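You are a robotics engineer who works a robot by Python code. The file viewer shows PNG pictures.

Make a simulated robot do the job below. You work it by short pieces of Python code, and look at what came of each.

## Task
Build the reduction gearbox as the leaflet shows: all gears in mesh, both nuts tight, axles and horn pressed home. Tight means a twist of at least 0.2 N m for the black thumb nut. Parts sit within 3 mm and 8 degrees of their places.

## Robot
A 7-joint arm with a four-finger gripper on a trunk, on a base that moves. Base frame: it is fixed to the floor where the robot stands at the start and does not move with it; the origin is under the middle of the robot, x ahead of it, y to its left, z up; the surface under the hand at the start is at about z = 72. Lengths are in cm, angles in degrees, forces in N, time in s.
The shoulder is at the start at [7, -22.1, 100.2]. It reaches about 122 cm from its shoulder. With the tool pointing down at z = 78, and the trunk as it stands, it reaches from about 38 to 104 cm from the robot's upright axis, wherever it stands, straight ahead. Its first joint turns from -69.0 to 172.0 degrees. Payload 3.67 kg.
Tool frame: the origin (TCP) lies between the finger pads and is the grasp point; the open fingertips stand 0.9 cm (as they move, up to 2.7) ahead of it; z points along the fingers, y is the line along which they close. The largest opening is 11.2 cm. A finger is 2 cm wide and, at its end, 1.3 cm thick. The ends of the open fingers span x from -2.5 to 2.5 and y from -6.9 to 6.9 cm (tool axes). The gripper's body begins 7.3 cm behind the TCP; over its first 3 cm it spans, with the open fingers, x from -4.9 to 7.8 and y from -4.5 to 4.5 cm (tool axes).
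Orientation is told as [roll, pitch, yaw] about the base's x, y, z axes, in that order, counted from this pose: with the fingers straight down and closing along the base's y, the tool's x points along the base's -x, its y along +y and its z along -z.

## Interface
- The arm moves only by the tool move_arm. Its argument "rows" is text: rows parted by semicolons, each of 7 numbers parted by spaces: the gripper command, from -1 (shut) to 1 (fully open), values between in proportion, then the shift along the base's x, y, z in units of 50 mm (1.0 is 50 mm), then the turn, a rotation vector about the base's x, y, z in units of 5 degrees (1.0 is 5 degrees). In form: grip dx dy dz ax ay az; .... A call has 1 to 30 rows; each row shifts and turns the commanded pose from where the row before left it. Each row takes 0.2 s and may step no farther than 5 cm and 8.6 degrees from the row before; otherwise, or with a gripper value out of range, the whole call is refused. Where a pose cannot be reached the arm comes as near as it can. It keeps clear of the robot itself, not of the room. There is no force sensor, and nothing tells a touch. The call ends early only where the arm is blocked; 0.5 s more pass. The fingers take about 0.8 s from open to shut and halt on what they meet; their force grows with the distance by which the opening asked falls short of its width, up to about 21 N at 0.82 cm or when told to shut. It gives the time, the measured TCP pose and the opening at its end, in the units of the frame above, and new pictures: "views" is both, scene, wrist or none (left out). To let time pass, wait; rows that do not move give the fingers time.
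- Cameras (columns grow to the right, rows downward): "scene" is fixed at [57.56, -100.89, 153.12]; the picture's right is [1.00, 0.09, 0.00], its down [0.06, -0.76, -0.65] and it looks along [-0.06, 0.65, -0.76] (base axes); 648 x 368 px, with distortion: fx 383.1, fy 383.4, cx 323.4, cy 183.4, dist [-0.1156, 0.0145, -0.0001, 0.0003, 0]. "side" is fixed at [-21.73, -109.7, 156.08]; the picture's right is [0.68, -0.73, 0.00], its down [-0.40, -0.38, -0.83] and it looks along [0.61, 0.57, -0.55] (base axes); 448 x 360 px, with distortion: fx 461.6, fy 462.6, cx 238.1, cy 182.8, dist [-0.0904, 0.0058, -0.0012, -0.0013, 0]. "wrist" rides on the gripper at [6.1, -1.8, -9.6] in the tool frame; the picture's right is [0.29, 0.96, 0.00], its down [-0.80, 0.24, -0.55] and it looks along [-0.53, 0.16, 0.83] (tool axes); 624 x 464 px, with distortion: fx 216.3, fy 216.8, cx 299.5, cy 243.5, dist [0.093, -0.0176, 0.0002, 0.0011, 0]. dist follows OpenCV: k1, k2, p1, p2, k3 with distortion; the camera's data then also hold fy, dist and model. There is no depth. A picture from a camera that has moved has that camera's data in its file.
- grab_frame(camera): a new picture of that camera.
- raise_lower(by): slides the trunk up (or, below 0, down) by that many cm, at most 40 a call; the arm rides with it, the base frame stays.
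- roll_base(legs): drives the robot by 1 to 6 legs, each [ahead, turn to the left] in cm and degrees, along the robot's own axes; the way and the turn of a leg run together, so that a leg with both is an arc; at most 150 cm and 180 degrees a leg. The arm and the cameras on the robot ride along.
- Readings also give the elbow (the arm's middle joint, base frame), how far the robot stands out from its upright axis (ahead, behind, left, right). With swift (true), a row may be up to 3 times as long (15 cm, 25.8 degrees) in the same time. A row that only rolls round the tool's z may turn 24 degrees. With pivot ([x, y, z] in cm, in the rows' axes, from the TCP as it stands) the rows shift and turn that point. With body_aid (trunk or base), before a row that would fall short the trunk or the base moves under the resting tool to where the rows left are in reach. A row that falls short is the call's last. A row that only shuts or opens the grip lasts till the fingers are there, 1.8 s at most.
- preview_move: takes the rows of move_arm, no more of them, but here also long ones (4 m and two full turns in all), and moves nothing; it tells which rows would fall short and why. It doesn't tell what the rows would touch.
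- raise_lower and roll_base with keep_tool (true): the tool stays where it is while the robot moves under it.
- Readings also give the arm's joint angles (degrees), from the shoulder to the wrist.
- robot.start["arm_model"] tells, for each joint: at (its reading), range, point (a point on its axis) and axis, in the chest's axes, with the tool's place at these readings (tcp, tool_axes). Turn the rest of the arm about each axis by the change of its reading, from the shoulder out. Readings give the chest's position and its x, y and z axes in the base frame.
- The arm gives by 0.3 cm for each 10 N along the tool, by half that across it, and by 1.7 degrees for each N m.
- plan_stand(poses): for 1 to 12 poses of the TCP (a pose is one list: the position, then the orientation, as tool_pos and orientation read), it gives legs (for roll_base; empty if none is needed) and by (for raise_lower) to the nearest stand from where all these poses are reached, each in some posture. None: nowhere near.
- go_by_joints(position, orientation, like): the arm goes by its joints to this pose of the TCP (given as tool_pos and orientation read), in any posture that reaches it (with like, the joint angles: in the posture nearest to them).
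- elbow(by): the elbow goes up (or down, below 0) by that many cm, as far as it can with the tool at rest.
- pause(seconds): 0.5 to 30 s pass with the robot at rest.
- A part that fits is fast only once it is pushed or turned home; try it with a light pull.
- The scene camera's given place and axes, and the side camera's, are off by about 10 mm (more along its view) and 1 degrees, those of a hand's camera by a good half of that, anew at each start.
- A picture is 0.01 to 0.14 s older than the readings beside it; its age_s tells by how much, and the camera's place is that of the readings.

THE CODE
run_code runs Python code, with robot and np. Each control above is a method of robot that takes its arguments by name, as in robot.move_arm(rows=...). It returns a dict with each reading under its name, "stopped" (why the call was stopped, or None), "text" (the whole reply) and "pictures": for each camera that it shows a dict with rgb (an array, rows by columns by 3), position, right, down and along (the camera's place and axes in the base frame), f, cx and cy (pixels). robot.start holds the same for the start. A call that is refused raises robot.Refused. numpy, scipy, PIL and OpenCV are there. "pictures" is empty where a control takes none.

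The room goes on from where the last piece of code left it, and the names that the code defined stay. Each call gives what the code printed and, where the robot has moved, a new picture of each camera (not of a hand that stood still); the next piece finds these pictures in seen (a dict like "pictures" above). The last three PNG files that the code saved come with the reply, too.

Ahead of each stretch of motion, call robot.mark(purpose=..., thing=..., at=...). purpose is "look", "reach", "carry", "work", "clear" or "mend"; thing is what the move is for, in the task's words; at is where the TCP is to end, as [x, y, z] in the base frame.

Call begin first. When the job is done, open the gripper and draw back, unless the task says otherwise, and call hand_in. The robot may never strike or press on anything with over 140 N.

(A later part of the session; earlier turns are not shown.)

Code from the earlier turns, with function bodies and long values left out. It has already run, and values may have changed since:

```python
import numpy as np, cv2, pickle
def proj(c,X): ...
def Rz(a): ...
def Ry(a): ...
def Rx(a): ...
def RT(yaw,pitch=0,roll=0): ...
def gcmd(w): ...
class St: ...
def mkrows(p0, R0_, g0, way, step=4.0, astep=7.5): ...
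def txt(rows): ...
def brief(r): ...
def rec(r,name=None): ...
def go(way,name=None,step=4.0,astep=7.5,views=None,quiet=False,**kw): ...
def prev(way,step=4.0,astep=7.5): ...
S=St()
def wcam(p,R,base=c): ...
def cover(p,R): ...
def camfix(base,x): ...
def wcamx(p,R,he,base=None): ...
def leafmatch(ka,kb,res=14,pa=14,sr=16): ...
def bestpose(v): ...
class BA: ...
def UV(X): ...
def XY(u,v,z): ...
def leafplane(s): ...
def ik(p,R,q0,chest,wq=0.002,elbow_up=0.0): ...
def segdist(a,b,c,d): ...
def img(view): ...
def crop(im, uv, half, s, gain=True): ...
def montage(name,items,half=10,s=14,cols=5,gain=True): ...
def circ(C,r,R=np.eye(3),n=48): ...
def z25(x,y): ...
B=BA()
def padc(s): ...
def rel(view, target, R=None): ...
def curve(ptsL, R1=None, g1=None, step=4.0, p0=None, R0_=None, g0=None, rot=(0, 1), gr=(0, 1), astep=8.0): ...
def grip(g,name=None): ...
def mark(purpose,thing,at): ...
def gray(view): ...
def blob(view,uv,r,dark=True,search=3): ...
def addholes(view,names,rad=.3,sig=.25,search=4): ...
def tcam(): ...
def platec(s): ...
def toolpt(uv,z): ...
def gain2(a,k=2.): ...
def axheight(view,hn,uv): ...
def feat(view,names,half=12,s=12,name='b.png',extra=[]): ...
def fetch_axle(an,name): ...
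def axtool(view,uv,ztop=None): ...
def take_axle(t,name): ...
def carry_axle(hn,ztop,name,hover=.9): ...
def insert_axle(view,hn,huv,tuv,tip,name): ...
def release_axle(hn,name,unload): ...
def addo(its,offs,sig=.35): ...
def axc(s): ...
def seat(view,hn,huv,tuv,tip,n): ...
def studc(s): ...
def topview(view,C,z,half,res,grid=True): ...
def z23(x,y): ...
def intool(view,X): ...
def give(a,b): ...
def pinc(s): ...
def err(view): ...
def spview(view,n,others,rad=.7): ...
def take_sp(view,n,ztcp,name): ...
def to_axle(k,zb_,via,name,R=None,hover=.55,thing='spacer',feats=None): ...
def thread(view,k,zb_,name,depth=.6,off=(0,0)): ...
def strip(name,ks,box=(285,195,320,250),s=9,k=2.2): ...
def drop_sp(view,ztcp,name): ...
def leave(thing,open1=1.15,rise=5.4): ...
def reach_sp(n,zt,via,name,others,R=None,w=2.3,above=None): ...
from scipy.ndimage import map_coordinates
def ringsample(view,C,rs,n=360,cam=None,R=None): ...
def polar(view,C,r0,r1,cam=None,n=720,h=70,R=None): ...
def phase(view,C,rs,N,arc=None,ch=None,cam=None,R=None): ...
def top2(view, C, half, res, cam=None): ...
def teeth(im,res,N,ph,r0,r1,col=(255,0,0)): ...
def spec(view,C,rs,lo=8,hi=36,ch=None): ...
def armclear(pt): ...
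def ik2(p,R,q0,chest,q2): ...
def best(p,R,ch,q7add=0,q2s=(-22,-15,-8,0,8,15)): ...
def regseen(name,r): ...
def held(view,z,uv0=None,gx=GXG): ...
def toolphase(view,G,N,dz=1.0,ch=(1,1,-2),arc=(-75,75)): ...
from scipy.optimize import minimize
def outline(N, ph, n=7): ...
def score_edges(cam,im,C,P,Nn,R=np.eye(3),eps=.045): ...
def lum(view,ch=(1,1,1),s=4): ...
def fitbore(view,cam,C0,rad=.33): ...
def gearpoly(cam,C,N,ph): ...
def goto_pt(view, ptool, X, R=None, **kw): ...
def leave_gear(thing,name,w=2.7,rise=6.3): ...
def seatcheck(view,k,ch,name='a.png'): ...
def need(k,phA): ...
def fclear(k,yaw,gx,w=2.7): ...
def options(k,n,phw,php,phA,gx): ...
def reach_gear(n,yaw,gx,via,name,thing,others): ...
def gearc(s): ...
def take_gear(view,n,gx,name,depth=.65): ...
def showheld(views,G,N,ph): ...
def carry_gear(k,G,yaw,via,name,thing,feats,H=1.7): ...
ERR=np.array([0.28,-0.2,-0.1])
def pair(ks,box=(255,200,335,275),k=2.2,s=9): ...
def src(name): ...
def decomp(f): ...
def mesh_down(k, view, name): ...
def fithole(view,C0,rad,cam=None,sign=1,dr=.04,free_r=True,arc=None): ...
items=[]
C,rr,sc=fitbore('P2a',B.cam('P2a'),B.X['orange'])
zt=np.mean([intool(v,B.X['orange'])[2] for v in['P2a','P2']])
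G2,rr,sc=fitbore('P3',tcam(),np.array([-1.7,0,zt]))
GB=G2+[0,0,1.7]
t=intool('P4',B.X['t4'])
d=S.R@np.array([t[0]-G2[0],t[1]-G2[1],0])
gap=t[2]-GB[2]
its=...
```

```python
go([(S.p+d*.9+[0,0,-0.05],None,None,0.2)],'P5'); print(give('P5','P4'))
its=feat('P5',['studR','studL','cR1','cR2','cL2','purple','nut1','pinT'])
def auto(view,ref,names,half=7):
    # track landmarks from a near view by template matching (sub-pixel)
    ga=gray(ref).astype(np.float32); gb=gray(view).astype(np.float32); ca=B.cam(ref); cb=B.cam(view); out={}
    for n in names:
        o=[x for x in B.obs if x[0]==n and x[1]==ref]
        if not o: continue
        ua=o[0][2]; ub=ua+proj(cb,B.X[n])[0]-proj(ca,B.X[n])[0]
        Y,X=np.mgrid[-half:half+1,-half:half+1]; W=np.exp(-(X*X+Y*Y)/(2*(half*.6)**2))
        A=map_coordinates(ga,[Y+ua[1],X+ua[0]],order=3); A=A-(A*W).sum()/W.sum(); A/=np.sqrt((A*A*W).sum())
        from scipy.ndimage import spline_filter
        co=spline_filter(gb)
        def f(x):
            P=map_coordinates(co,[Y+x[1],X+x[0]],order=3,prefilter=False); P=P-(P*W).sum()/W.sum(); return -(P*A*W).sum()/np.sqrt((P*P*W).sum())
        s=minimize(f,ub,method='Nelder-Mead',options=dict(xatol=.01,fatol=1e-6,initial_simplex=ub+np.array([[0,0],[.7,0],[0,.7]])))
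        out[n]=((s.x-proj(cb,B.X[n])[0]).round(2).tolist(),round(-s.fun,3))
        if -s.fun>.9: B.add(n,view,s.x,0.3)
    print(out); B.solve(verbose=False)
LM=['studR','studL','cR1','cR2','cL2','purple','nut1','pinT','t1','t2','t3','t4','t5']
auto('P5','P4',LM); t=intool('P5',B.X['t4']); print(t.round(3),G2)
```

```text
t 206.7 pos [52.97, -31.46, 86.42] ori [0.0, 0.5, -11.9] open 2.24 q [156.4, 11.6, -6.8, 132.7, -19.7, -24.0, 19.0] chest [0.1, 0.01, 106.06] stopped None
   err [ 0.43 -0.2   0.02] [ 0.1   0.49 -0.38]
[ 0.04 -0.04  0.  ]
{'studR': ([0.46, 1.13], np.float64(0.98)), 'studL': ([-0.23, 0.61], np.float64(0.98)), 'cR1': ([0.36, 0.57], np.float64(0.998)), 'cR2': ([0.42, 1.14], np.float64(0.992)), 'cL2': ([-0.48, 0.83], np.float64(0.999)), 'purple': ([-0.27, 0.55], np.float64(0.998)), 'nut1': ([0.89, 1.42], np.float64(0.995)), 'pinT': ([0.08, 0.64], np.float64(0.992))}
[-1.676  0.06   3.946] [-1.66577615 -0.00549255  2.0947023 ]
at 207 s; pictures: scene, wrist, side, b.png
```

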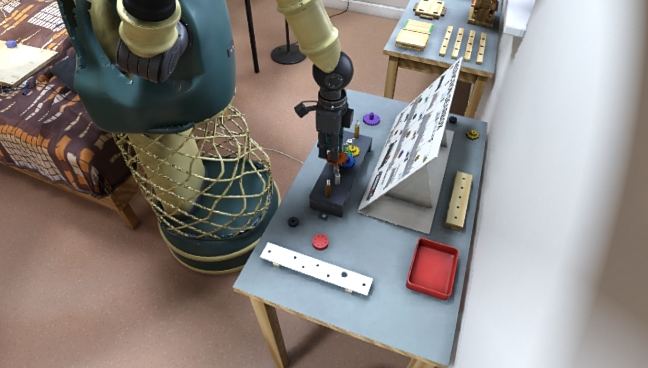

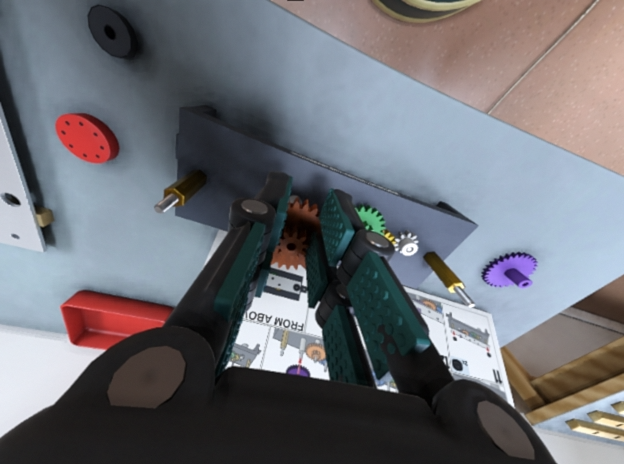

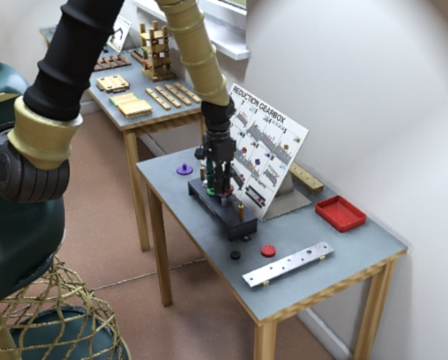

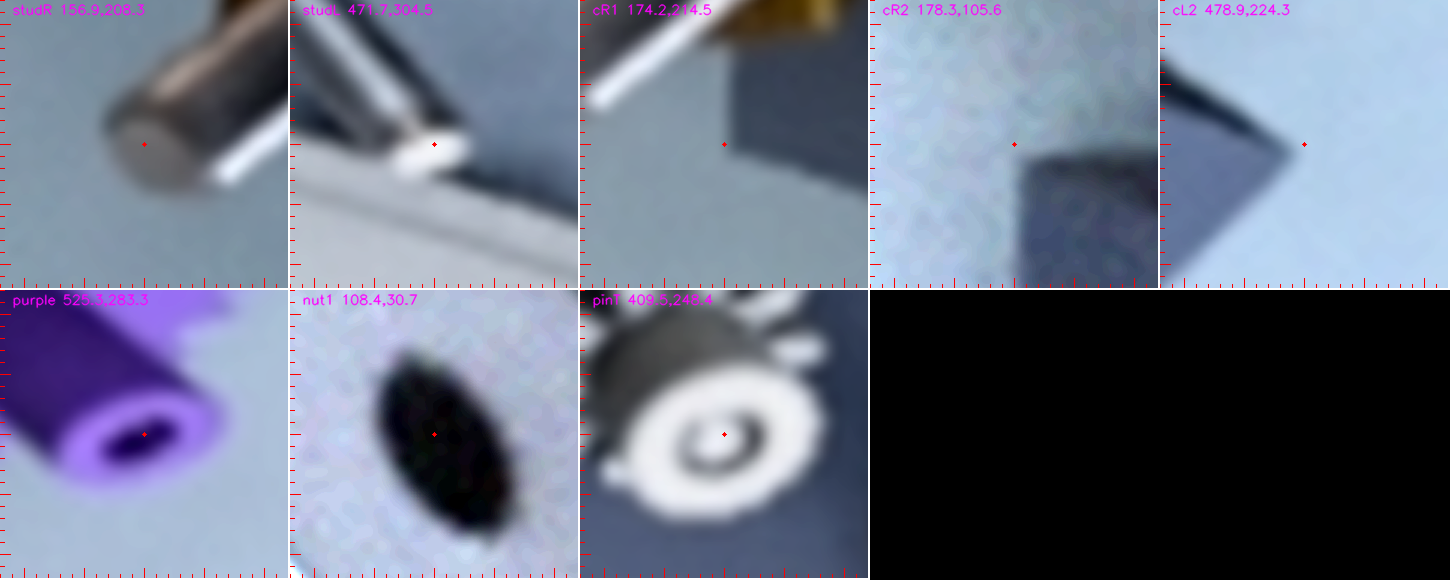

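```python
d=S.R@np.array([t[0]-G2[0],t[1]-G2[1],0]); gap=t[2]-GB[2]; print(d,gap)
go([(S.p+d,None,None,0.2),(S.p+d+[0,0,-(gap+0.33)],None,None,0.15)],'P6')
auto('P6','P5',LM); t=intool('P6',B.X['t4']); print(t.round(3),G2,give('P6','P5'))
```

```text
[0.02335581 0.06214894 0.        ] 0.1511670420749449
t 208.0 pos [52.77, -31.3, 85.95] ori [0.0, 0.5, -11.9] open 2.24 q [155.8, 11.5, -6.8, 132.8, -19.7, -23.3, 19.1] chest [0.1, -0.01, 106.06] stopped None
   err [ 0.21 -0.1   0.03] [ 0.1   0.49 -0.38]
{'studR': ([0.12, 0.38], np.float64(0.981)), 'studL': ([1.43, 0.36], np.float64(0.842)), 'cR1': ([0.32, 0.26], np.float64(0.994)), 'cR2': ([0.45, -0.09], np.float64(0.988)), 'cL2': ([0.78, 0.36], np.float64(0.993)), 'purple': ([0.68, 0.37], np.float64(0.994)), 'nut1': ([-0.07, -0.53], np.float64(0.994)), 'pinT': ([0.95, 0.41], np.float64(0.974))}
[-1.684 -0.004  3.44 ] [-1.66577615 -0.00549255  2.0947023 ] [-0.02  0.   -0.03]
at 208 s; pictures: scene, wrist, side
```

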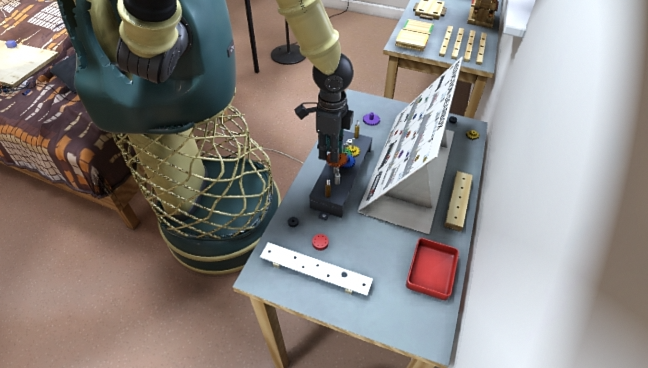

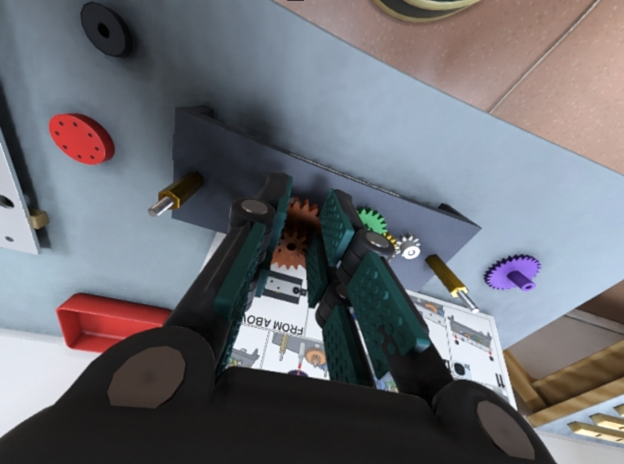

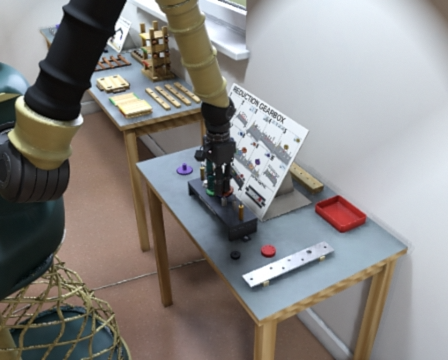

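```python
mesh_down(4,'P6','P7')
strip('a.png',['P6','P7a','P7'],box=(260,190,330,280),s=6)
```

```text
give [-0.01  0.05  0.02] [-1.69 -0.06  1.46]
t 210.3 pos [52.8, -31.31, 83.41] ori [0.0, 0.5, -11.9] open 2.24 q [152.7, 11.2, -7.0, 132.9, -19.9, -20.1, 19.3] chest [0.1, 0.01, 106.06] stopped None
   err [ 0.24 -0.11 -0.09] [ 0.1   0.49 -0.38]
give [-0.07  0.01 -0.05] bottom 2.49 seat 2.46
at 210 s; pictures: scene, wrist, side, a.png
```

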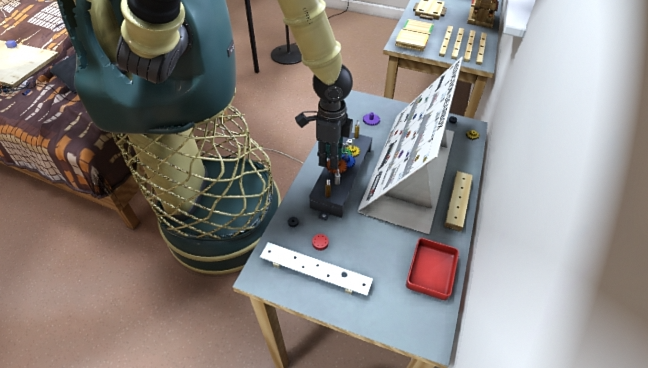

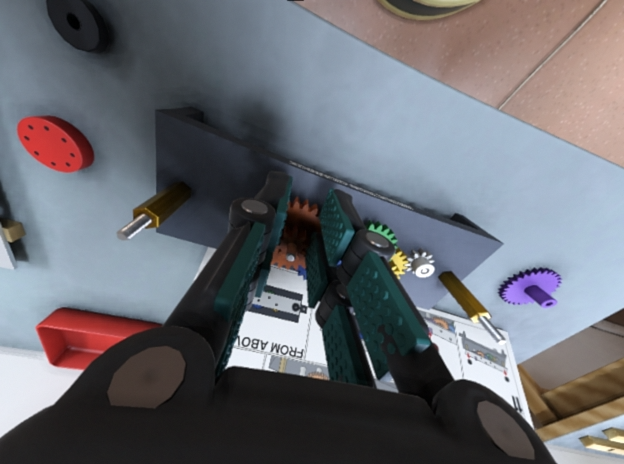

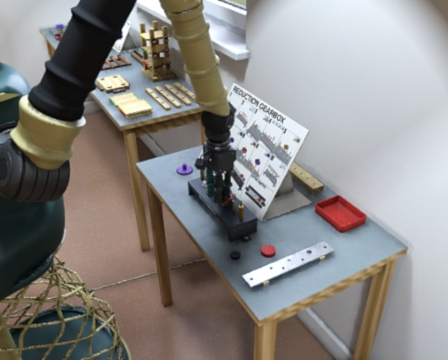

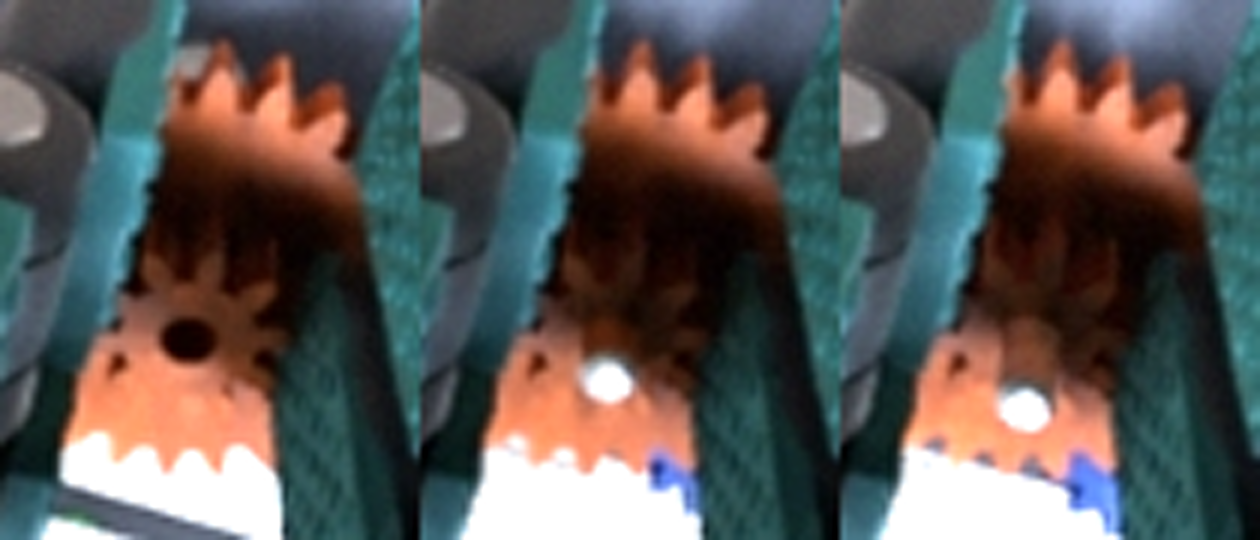

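```python
leave_gear('orange gear','P8',rise=5.2)
auto('P8','P4',LM)
phw4,php4=seatcheck('P8',4,[1,0,-1])
```

```text
t 212.0 pos [52.8, -31.35, 88.7] ori [0.0, 0.4, -11.9] open 3.16 q [159.2, 11.5, -6.8, 132.7, -18.8, -26.7, 18.3] chest [0.04, -0.06, 105.94] stopped None
   err [ 0.24 -0.15  0.  ] [ 0.08  0.39 -0.38]
{'studR': ([0.31, 0.13], np.float64(0.887)), 'studL': ([-0.25, -0.56], np.float64(0.58)), 'cR1': ([0.83, -0.01], np.float64(0.992)), 'cR2': ([0.64, -0.34], np.float64(0.956)), 'cL2': ([-0.27, -0.14], np.float64(0.997)), 'purple': ([-0.43, -0.35], np.float64(0.99)), 'nut1': ([1.01, 0.31], np.float64(0.963)), 'pinT': ([0.31, -0.7], np.float64(0.604))}
wheel [11.15  8.58] pinion [24.84 26.57] pinion from wheel 25.0
at 212 s; pictures: scene, wrist, side, a.png
```

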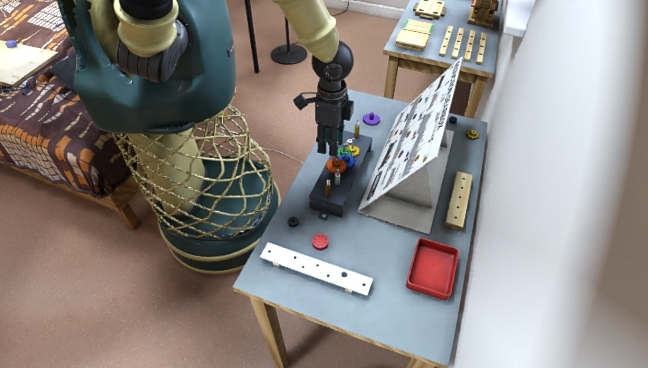

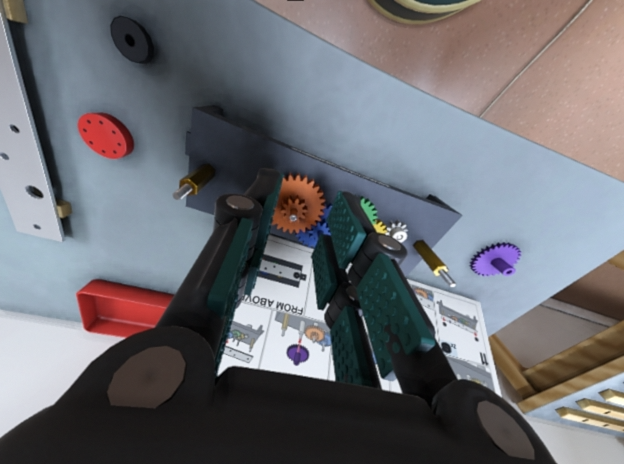

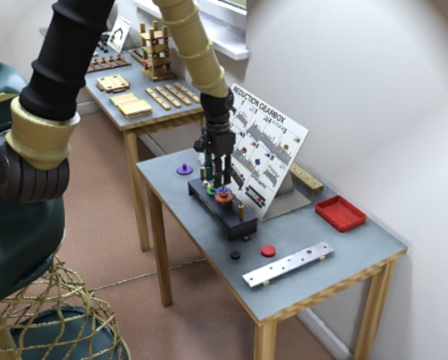

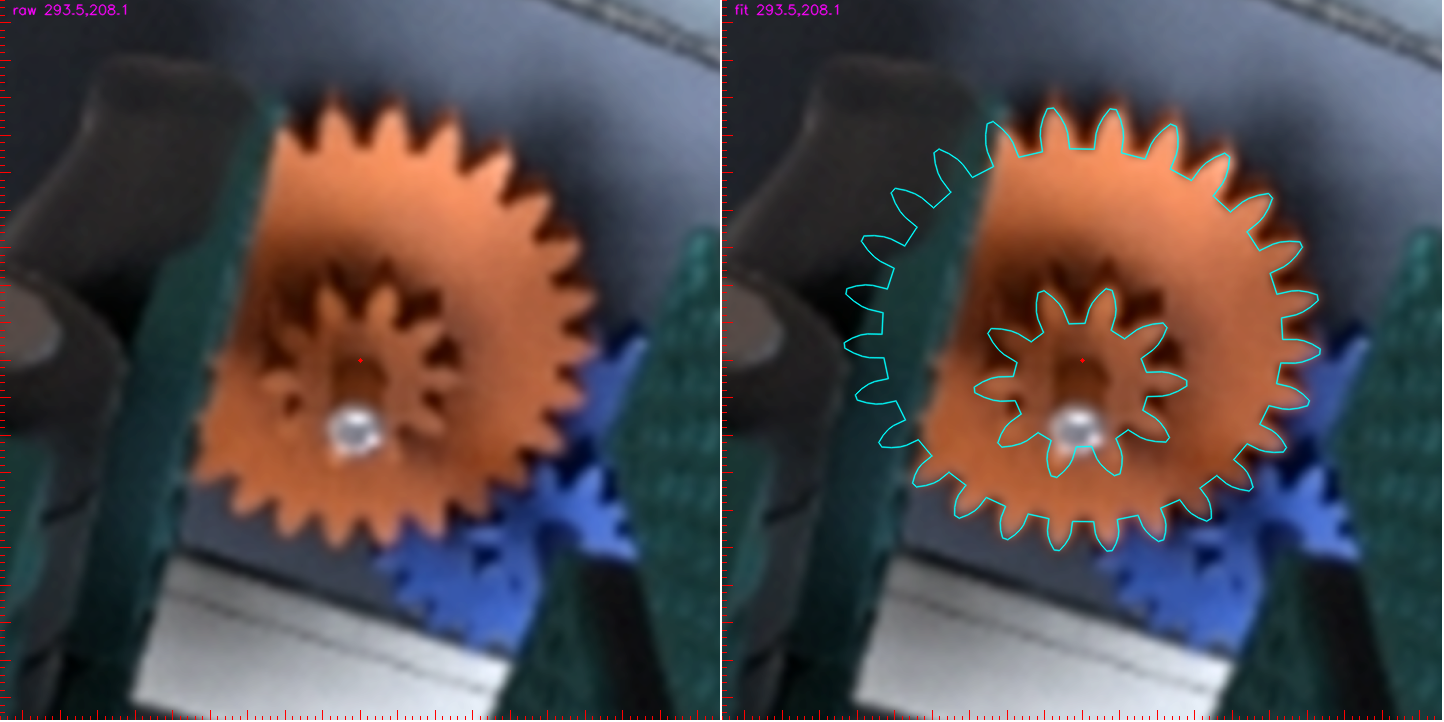

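```python
php4=24.9
print(need(5,php4))
for v in ['O7','O5','O3','P8','N9']:
    C=B.X['purple'].copy(); C[2]=71.9+0.7
    print(v,np.round(phase(v,C,[2.7,2.8],27,ch=[.5,-1,.5]),2))
R=RT(-8); tg=B.X['purple']+[0,0,2.66-1.3]; print(tg)
pc=tg-ERR+[0,0,1.9]
way=curve([XY(60.5,0,88.6),XY(62.2,12,84),pc+[0,0,1.5]],R1=R,g1=gcmd(2.4),step=3.8,rot=(0.1,0.8))+[(pc,None,None,1.5)]
prev([(XY(60.5,0,88.6),R,None),(pc,R,None),(tg,R,None)])
```

```text
1.0748178084854558
O7 [10.36  4.16]
O5 [10.43  5.13]
O3 [10.45  4.73]
P8 [10.25  1.55]
N9 [10.3   2.04]
[64.13484576 -2.58503508 76.19501346]
every row is in reach
at 212 s; pictures: scene, wrist, side
```

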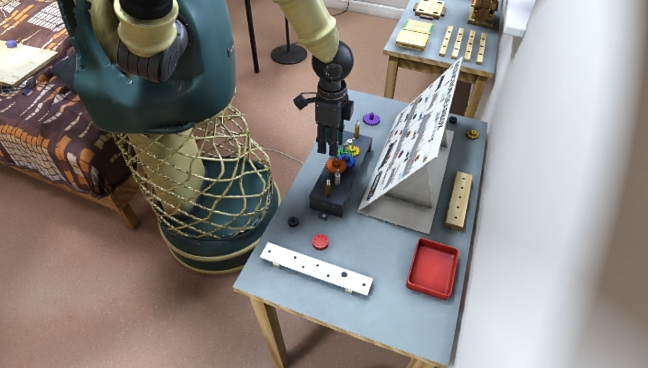

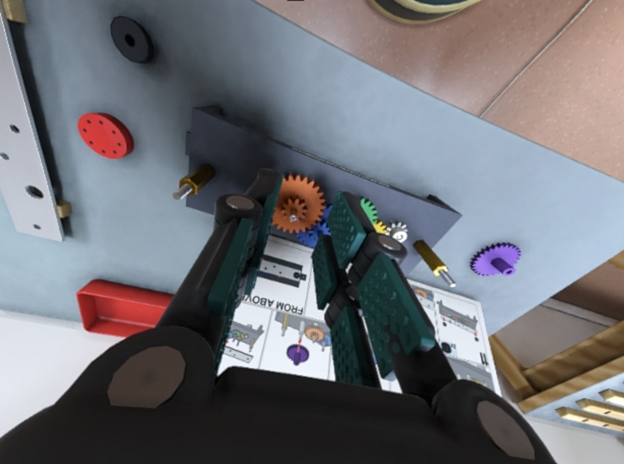

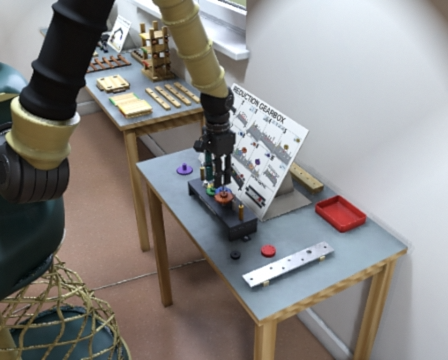

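```python
mark('reach','purple gear',tg)
go(way,'Q1')
its=feat('Q1',['purple','studL','cL2','nut','yB'] if 'yB' in B.X else ['purple','studL','cL2','nut'])
print([k for k in B.X if not k.startswith('lf')])
```

```text
t 214.7 pos [64.09, -2.51, 78.22] ori [-0.2, 0.2, -8.1] open 2.41 q [139.4, -10.3, 15.9, 114.1, -7.0, -24.7, 33.2] chest [0.02, -0.03, 105.96] stopped None
   err [ 0.24 -0.12  0.02] [-0.17  0.23 -0.1 ]
['ax_a', 'blue', 'green', 'h1', 'h2', 'h3', 'h4', 'h5', 'horn', 'leafBL', 'leafBR', 'leafTL', 'leafTR', 'motor', 'nut1', 'orange', 'pinion', 'plate_big', 'plate_end', 'plate_end2', 'purple', 'sp1', 'sp2', 'sp3', 'sp4', 'tableNL', 'tableNR', 'a1', 'a2', 'a3', 'a4', 'a5', 'bk1', 'bk2', 'nut', 'stFL', 'yA', 'yB', 'lgpad0_0_-1', 'lgpad0_0_1', 'lgpad0_1_-1', 'lgpad0_1_1', 'lgpad0_2_-1', 'lgpad0_2_1', 'lgpad0_3_-1', 'lgpad0_3_1', 'lgpad1_0_-1', 'lgpad1_0_1', 'lgpad1_1_-1', 'lgpad1_1_1', 'lgpad1_2_-1', 'lgpad1_2_1', 'lgpad1_3_-1', 'lgpad1_3_1', 'lgpad2_0_-1', 'lgpad2_0_1', 'lgpad2_1_1', 'lgpad2_2_1', 'lgpad2_3_1', 'cR1', 'cR2', 'studR', 't5', 't4', 't3', 't2', 't1', 'studL', 'cL2', 'pinT', 'pbdark']
at 215 s; pictures: scene, wrist, side, b.png
```

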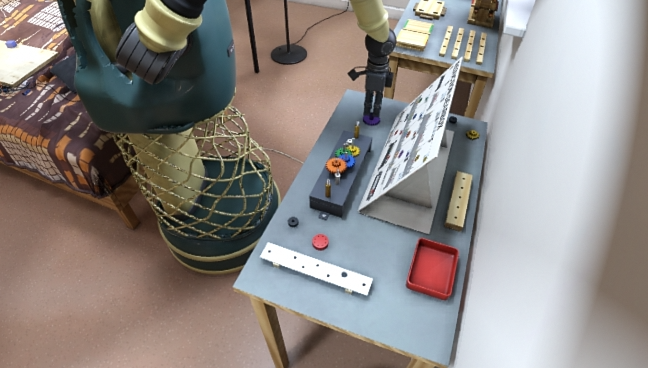

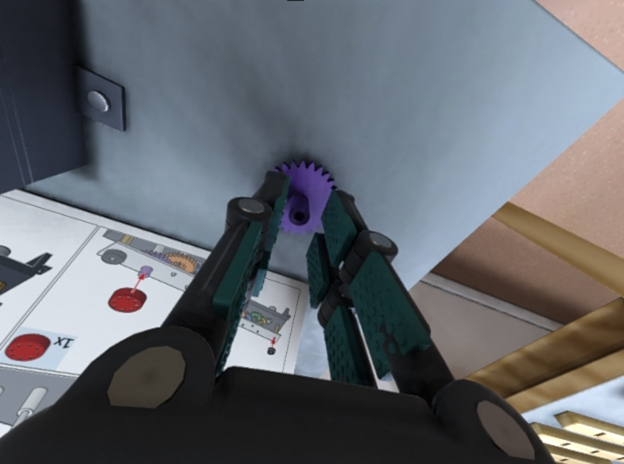

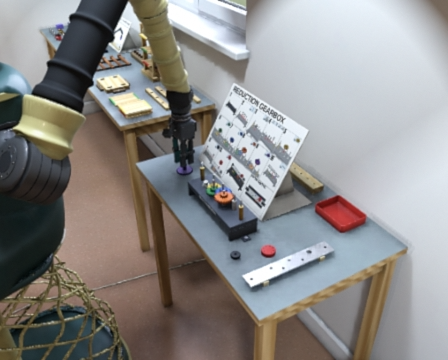

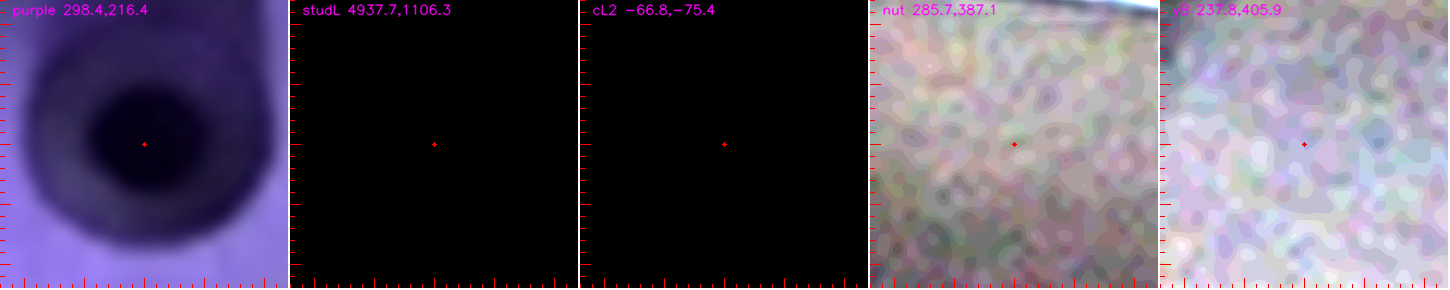

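```python
C,rr,sc=fitbore('Q1',B.cam('Q1'),B.X['purple']); B.add('purple','Q1',proj(B.cam('Q1'),C)[0],.3); B.solve(verbose=False); print(C,rr,sc,B.X['purple'],B.dv['Q1'].round(2))
print(fithole('Q1',B.X['purple'],.67,arc=(-110,100)))
C=B.X['purple'].copy(); C[2]=72.6; c=B.cam('Q1')
pw=phase('Q1',C,[2.7,2.8],27,ch=[.5,-1,.5],arc=(130,215)); print(pw, intool('Q1',B.X['purple']))
montage('a.png',[('raw','Q1',proj(c,C+[0,0,1])[0]),('fit','Q1',proj(c,C+[0,0,1])[0],[gearpoly(c,C,27,pw[0]),proj(c,circ(B.X['purple'],.67))])],half=45,s=8)
```

```text
[64.1050203  -2.56141755 74.83501346] 0.297 0.82 [64.13448677 -2.57877017 74.82965676] [ 0.02 -0.02  0.01 -0.   -0.   -0.  ]
(array([64.11950656, -2.59390008, 74.82965676]), np.float64(0.673), np.float64(0.76))
(np.float64(10.835465412091146), np.float64(7.239541302824461)) [-0.05008342  0.03112259  3.31837587]
at 215 s; pictures: a.png
```

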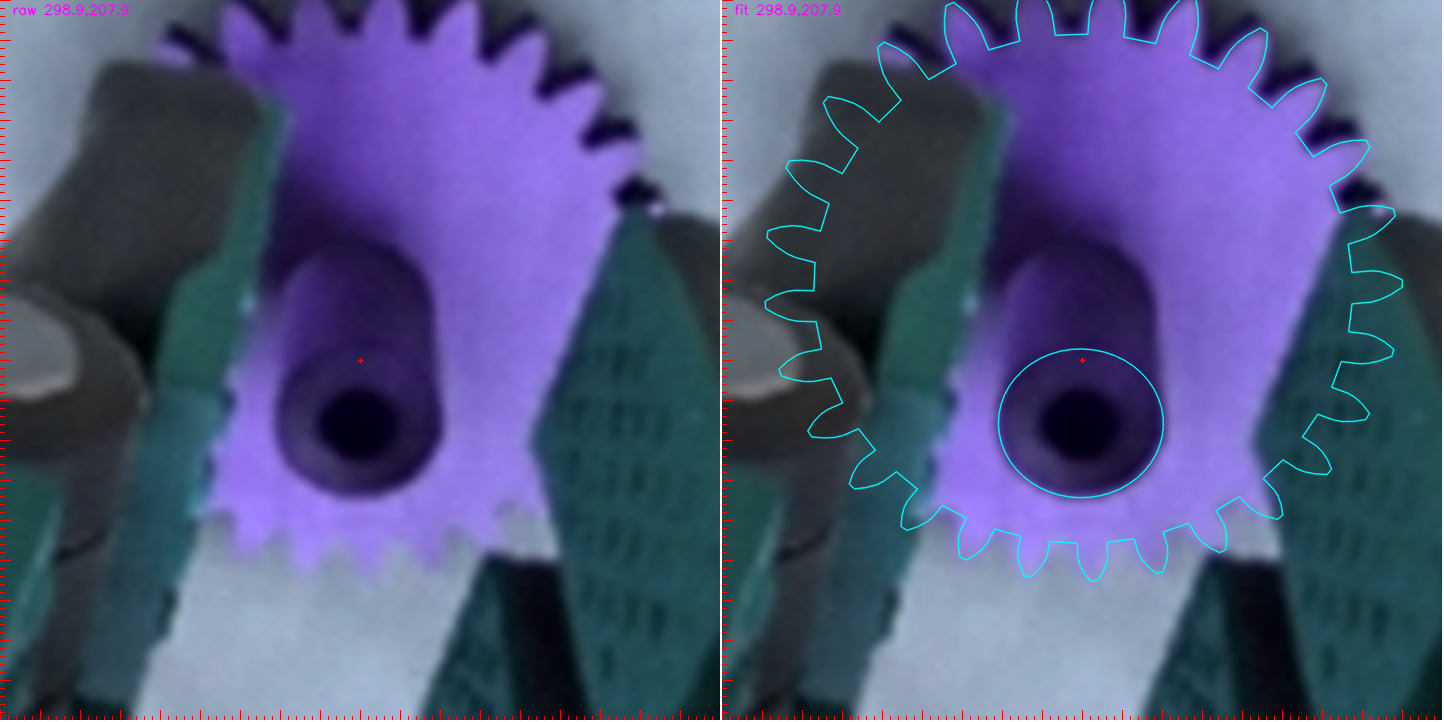

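```python
t=intool('Q1',B.X['purple']); d=S.R@np.array([t[0],t[1],0]); d[2]=-(t[2]-1.36)
go([(S.p+d,None,gcmd(1.9),1.0),(None,None,None)],'Q2a')
grip(-1,'Q2')
print(intool('Q2a',B.X['purple']).round(3),intool('Q2',B.X['purple']).round(3))
pair(['Q2a','Q2'],box=(255,160,345,260),s=7)
```

```text
t 215.6 pos [63.99, -2.61, 76.22] ori [-0.2, 0.1, -8.1] open 1.87 q [137.5, -10.8, 15.4, 113.9, -7.0, -23.0, 33.2] chest [-0.05, -0.07, 106.13] stopped None
   err [ 0.08 -0.25 -0.02] [-0.18  0.13 -0.1 ]
t 216.2 pos [64.02, -2.62, 76.19] ori [-0.2, 0.2, -8.1] open 0.89 q [137.5, -10.8, 15.4, 113.9, -7.0, -23.0, 33.2] chest [-0.03, -0.06, 106.13] stopped None
[-0.162  0.084  1.406] [-0.141  0.086  1.378]
at 216 s; pictures: scene, wrist, side, a.png
```

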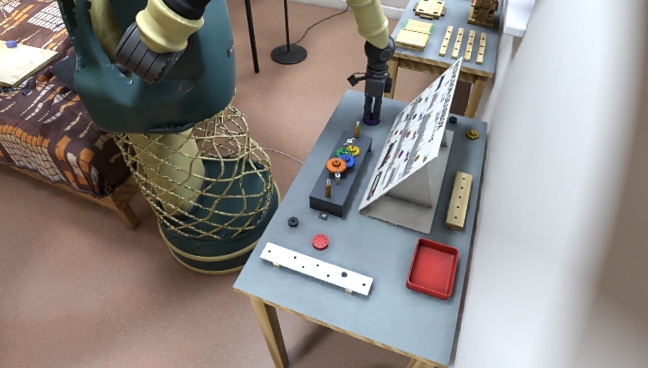

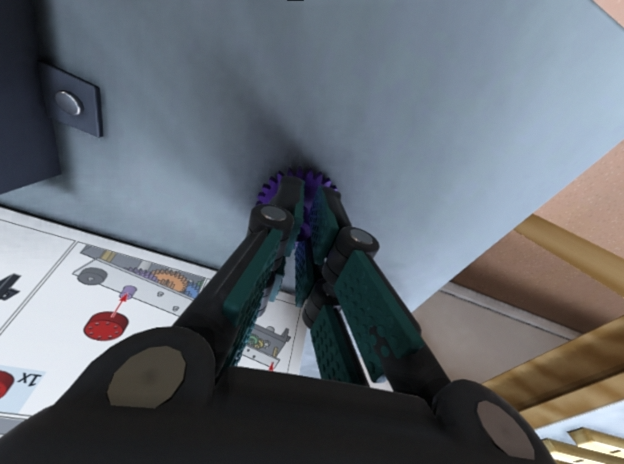

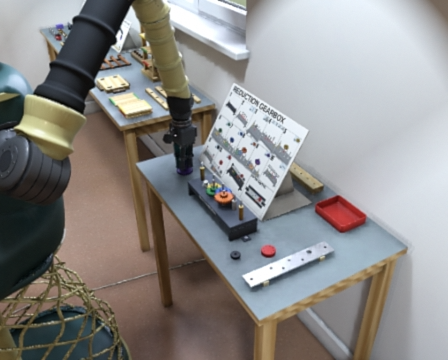

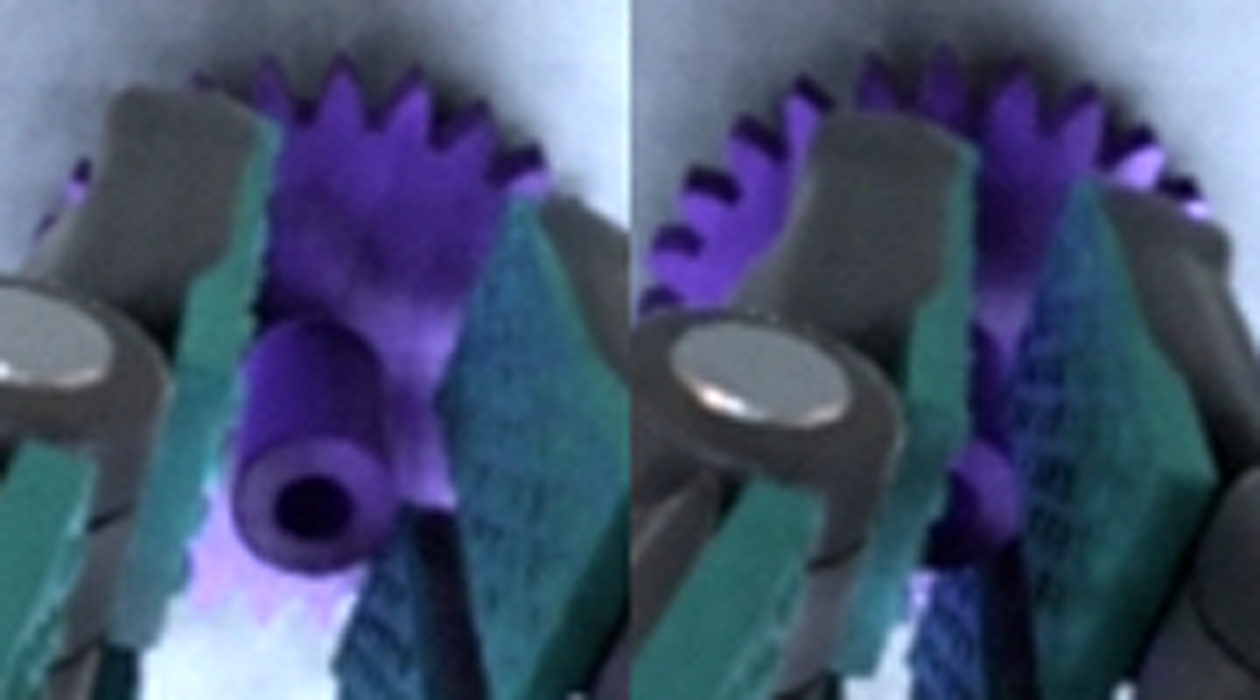

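```python
def gearpts(C,N,ph,arc):
    rp=N/10; P=[];Nn=[]
    prof=np.array([(-.2,-.15),(-.08,-.15),(0,-.135),(.1,-.095),(.2,-.035),(.2,.035),(.1,.095),(0,.135),(-.08,.15),(-.2,.15)])
    for k in range(N):
        ad=(ph+360/N*k)
        if not any((ad-a0)%360<=(a1-a0)%360 for a0,a1 in arc): continue
        a=np.radians(ad); e=np.array([np.cos(a),np.sin(a),0]); t=np.array([-e[1],e[0],0])
        for i in range(len(prof)-1):
            m=(prof[i]+prof[i+1])/2; dd=prof[i+1]-prof[i]; n=np.array([dd[1],-dd[0]]); n/=np.linalg.norm(n)
            P.append(C+e*(rp+m[0])+t*m[1]); Nn.append(e*n[0]+t*n[1])
    return np.array(P),np.array(Nn)
def fitgear(view,cam,C0,N,ph0,teeth,ch):
    from scipy.ndimage import spline_filter
    g=img(view).astype(float)@np.array(ch,float); co=spline_filter(g)
    arc=[(ph0+360/N*k-3,ph0+360/N*k+3) for k in teeth]
    P0_,N0_=gearpts(np.zeros(3),N,ph0,arc)
    def f(x):
        M=Rz(x[2]*20); P=P0_@M.T+[x[0],x[1],C0[2]]; Nn=N0_@M.T
        pa=proj(cam,P-Nn*.04); pb=proj(cam,P+Nn*.04)
        return -(map_coordinates(co,[pa[:,1],pa[:,0]],order=3,prefilter=False)-map_coordinates(co,[pb[:,1],pb[:,0]],order=3,prefilter=False)).mean()
    bs=min((minimize(f,x0,method='Nelder-Mead',options=dict(xatol=1e-3,fatol=1e-5,initial_simplex=np.array(x0)+np.vstack([np.zeros(3),np.eye(3)*.04]))) for x0 in [[C0[0]+i,C0[1]+j,k] for i in(-.07,.07) for j in(-.07,.07) for k in(-.08,.08)]),key=lambda s:s.fun)
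    return np.array([bs.x[0],bs.x[1],C0[2]]),(ph0+bs.x[2]*20),round(-bs.fun,2)
tc=tcam(); zh=1.39; zw=zh+74.83-72.6
print(fitbore('Q2a',tc,np.array([-.16,.08,zh])))
ph0=phase('Q2',np.array([-.1,0,zw]),[2.7,2.8],27,ch=[.5,-1,.5],arc=(290,60),cam=tc); print(ph0)
Cw,phw,sc=fitgear('Q2',tc,np.array([-.1,0,zw]),27,ph0[0],range(-5,5),[1,-.6,1]); print(Cw,phw,sc)
Ca,pha,sc=fitgear('Q2a',tc,np.array([-.16,0.08,zw]),27,ph0[0],range(0,4),[1,-.6,1]); print(Ca,pha,sc)
montage('a.png',[('a','Q2a',(298,205),[gearpoly(tc,Ca,27,pha),proj(tc,circ([*Ca[:2],zh],.65))]),('fit','Q2',(298,205),[gearpoly(tc,Cw,27,phw),proj(tc,circ([*Cw[:2],zh],.65)),proj(tc,circ([*Cw[:2],zh],.3))])],half=46,s=8)
```

```text
(array([-0.07940961,  0.08519939,  1.39      ]), np.float64(0.306), np.float64(0.86))
(np.float64(11.51392955308089), np.float64(3.992304143779133))
[-0.04269372  0.01642133  3.62      ] 11.071721148265514 19.5
[-0.09583571 -0.059667    3.62      ] 16.791794170334157 9.53
at 216 s; pictures: a.png
```

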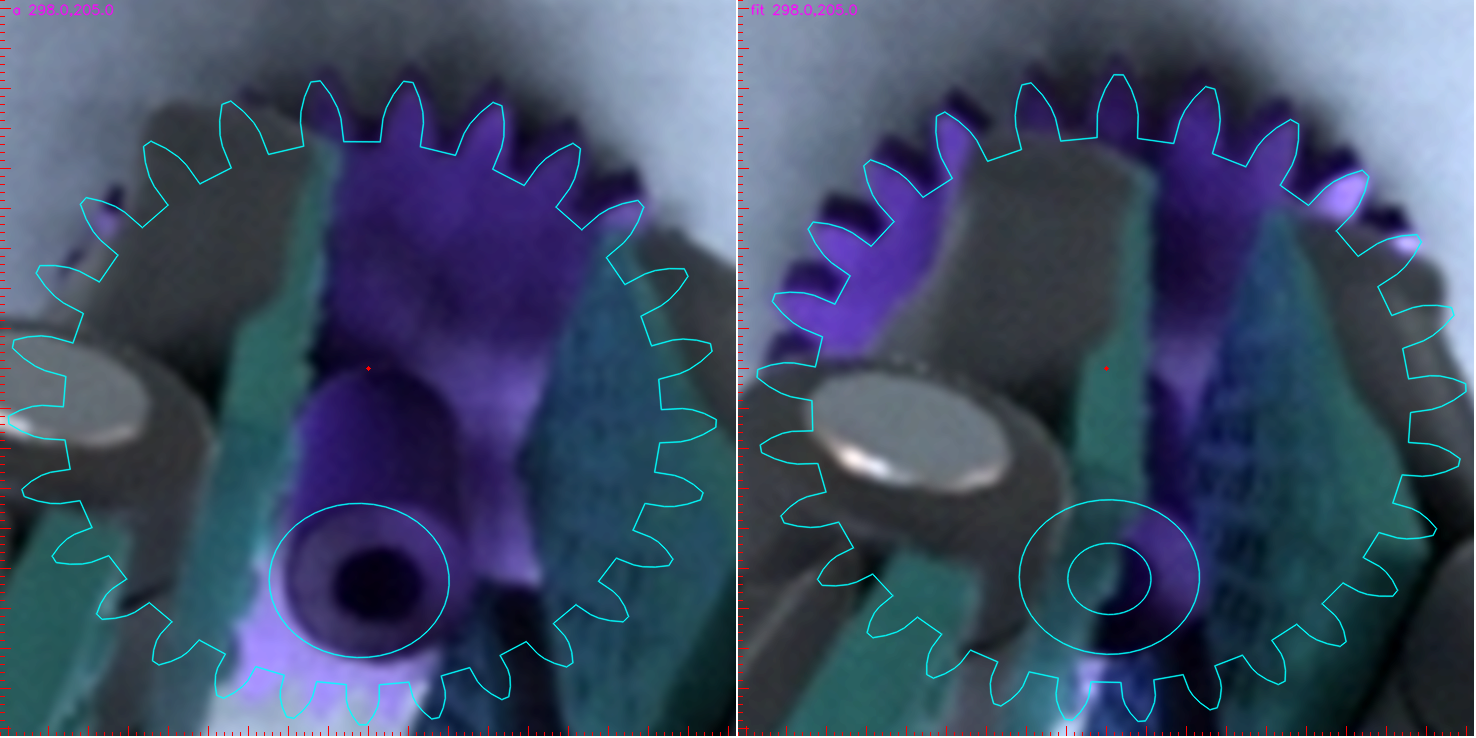

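```python
P_=360/27; yaw=(need(5,php4)-180+phw)%P_-P_; print(yaw)
G=np.array([Cw[0],Cw[1],zh])
its,_=carry_gear(5,G,yaw,[XY(62.2,12.5,84),XY(62.3,3,89.4),XY(62.6,-13,89.4)],'Q3','purple gear',['t1','t2','t3','t4','studR','studL','cR1','cR2','cL2','nut1'],H=2.93)
Cw,phw,sc=fitgear('Q3',tc,Cw,27,phw,range(-5,5),[1,-.6,1]); print(Cw,phw,sc)
montage('a.png',[('raw','Q3',(298,205)),('fit','Q3',(298,205),[gearpoly(tc,Cw,27,phw),proj(tc,circ([*Cw[:2],zh],.65)),proj(tc,circ([*Cw[:2],zh],.3))])],half=46,s=7)
```

```text
-7.849133040526958
t 219.3 pos [54.95, -35.29, 87.29] ori [-0.3, 0.2, -8.1] open 0.82 q [156.8, 15.2, -9.1, 129.0, -23.2, -27.4, 14.4] chest [-0.06, -0.08, 106.09] stopped None
   err [ 0.12 -0.16 -0.04] [-0.27  0.24 -0.25]
held [0.141 0.187 1.39 ] 0.089 0.8
[-3.99023388e-02  7.33335068e-04  3.62000000e+00] 10.755370745668444 35.73
at 219 s; pictures: scene, wrist, side, b.png, a.png
```

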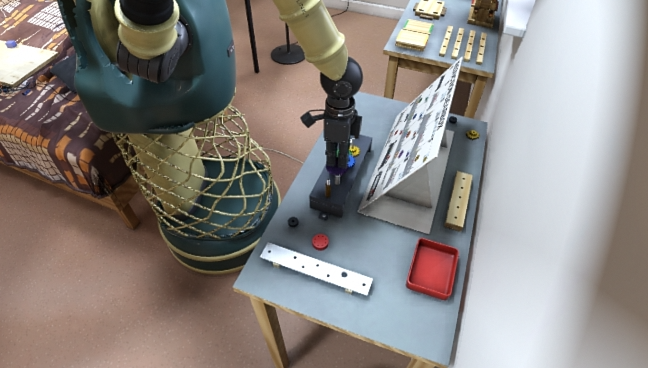

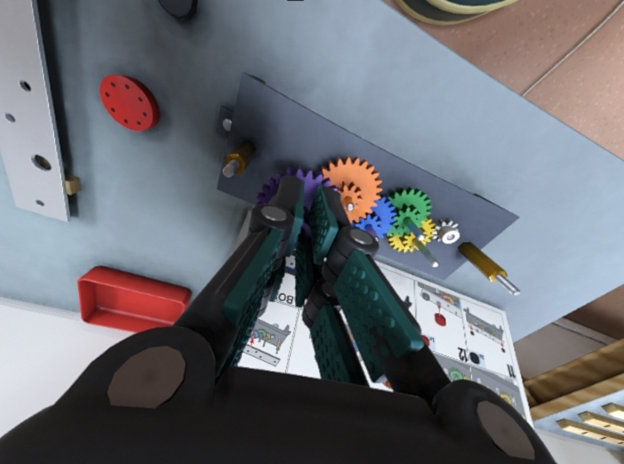

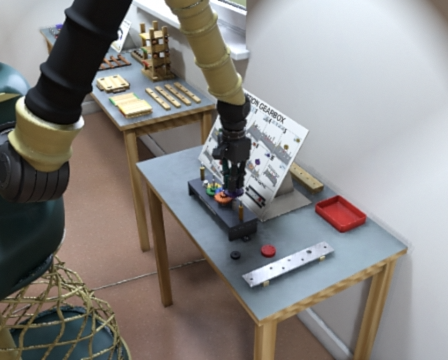

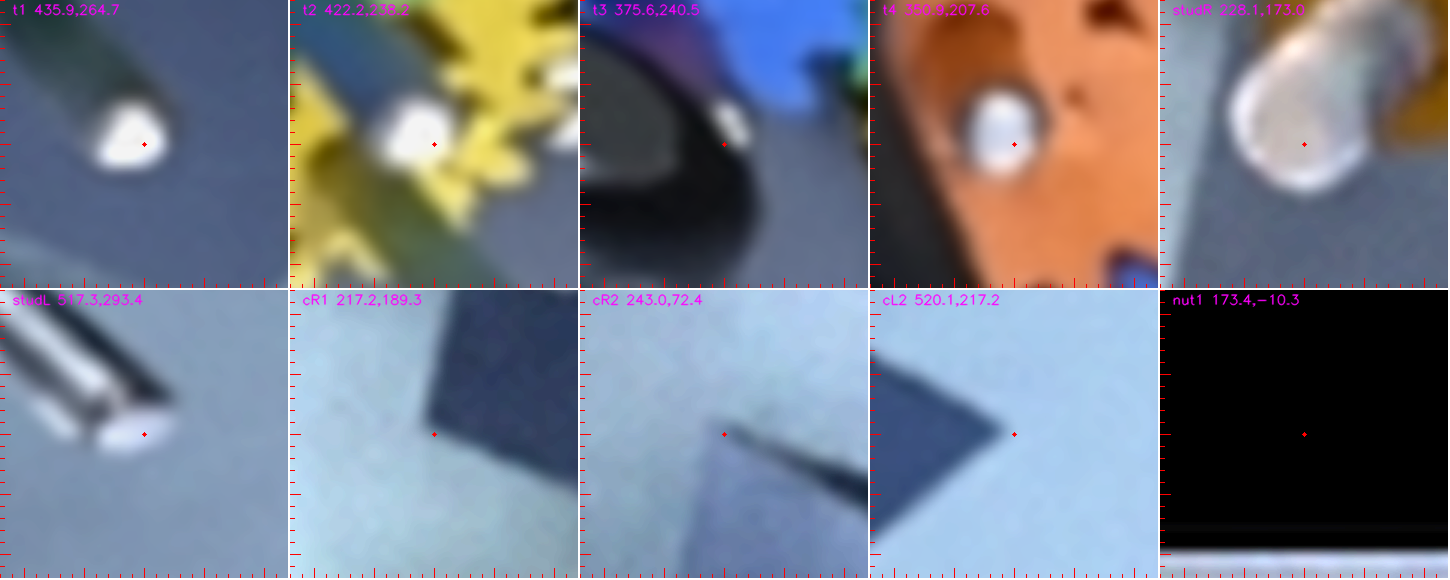

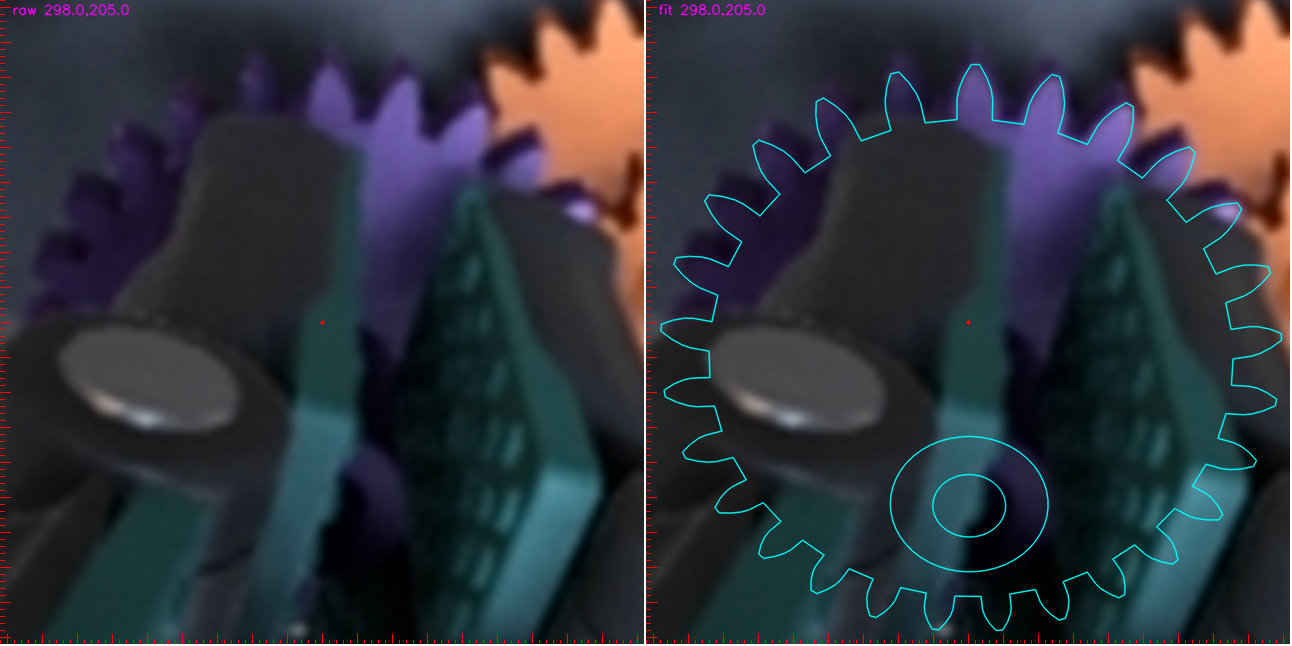

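```python
addo(its,[(-1.0,-.6),(-1.2,-.8),None,(-1.05,-.8),(-.5,-1.5),(-.8,-.3),(-.9,-.8),(-1.3,-1.3),(-.5,-.3),None])
B.solve(verbose=False); G2=np.array([-0.03,0,zh]); GB=G2+[0,0,2.93]
t=intool('Q3',B.X['t5']); print(t.round(3),B.dv['Q3'].round(2))
d=S.R@np.array([t[0]-G2[0],t[1]-G2[1],0]); gap=t[2]-GB[2]; print(d,gap)
go([(S.p+d+[0,0,-(gap-0.2)],RT(-7.9),None,0.3)],'Q4')
auto('Q4','Q3',LM); t=intool('Q4',B.X['t5']); print(t.round(3),GB)
```

```text
[-0.23  -0.014  4.869] [ 0.05  0.07  0.02 -0.02 -0.01  0.06]
[ 0.19610743 -0.04135075  0.        ] 0.5491091256857565
t 220.1 pos [55.22, -35.3, 86.86] ori [-0.2, 0.2, -8.1] open 0.82 q [156.2, 15.3, -9.0, 128.7, -23.1, -27.0, 14.4] chest [-0.03, -0.08, 106.09] stopped None
   err [ 0.2  -0.13 -0.12] [-0.17  0.23 -0.2 ]
{'studR': ([0.13, -1.39], np.float64(0.941)), 'studL': ([0.18, 0.06], np.float64(0.904)), 'cR1': ([-0.51, -0.76], np.float64(0.996)), 'cR2': ([-0.99, -1.37], np.float64(0.955)), 'cL2': ([0.16, -0.13], np.float64(0.996)), 't1': ([-0.22, -0.53], np.float64(0.986)), 't2': ([-0.84, -0.72], np.float64(0.955)), 't4': ([-0.26, -0.91], np.float64(0.915))}
[ 0.088 -0.04   4.436] [-0.03  0.    4.32]
at 220 s; pictures: scene, wrist, side
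```

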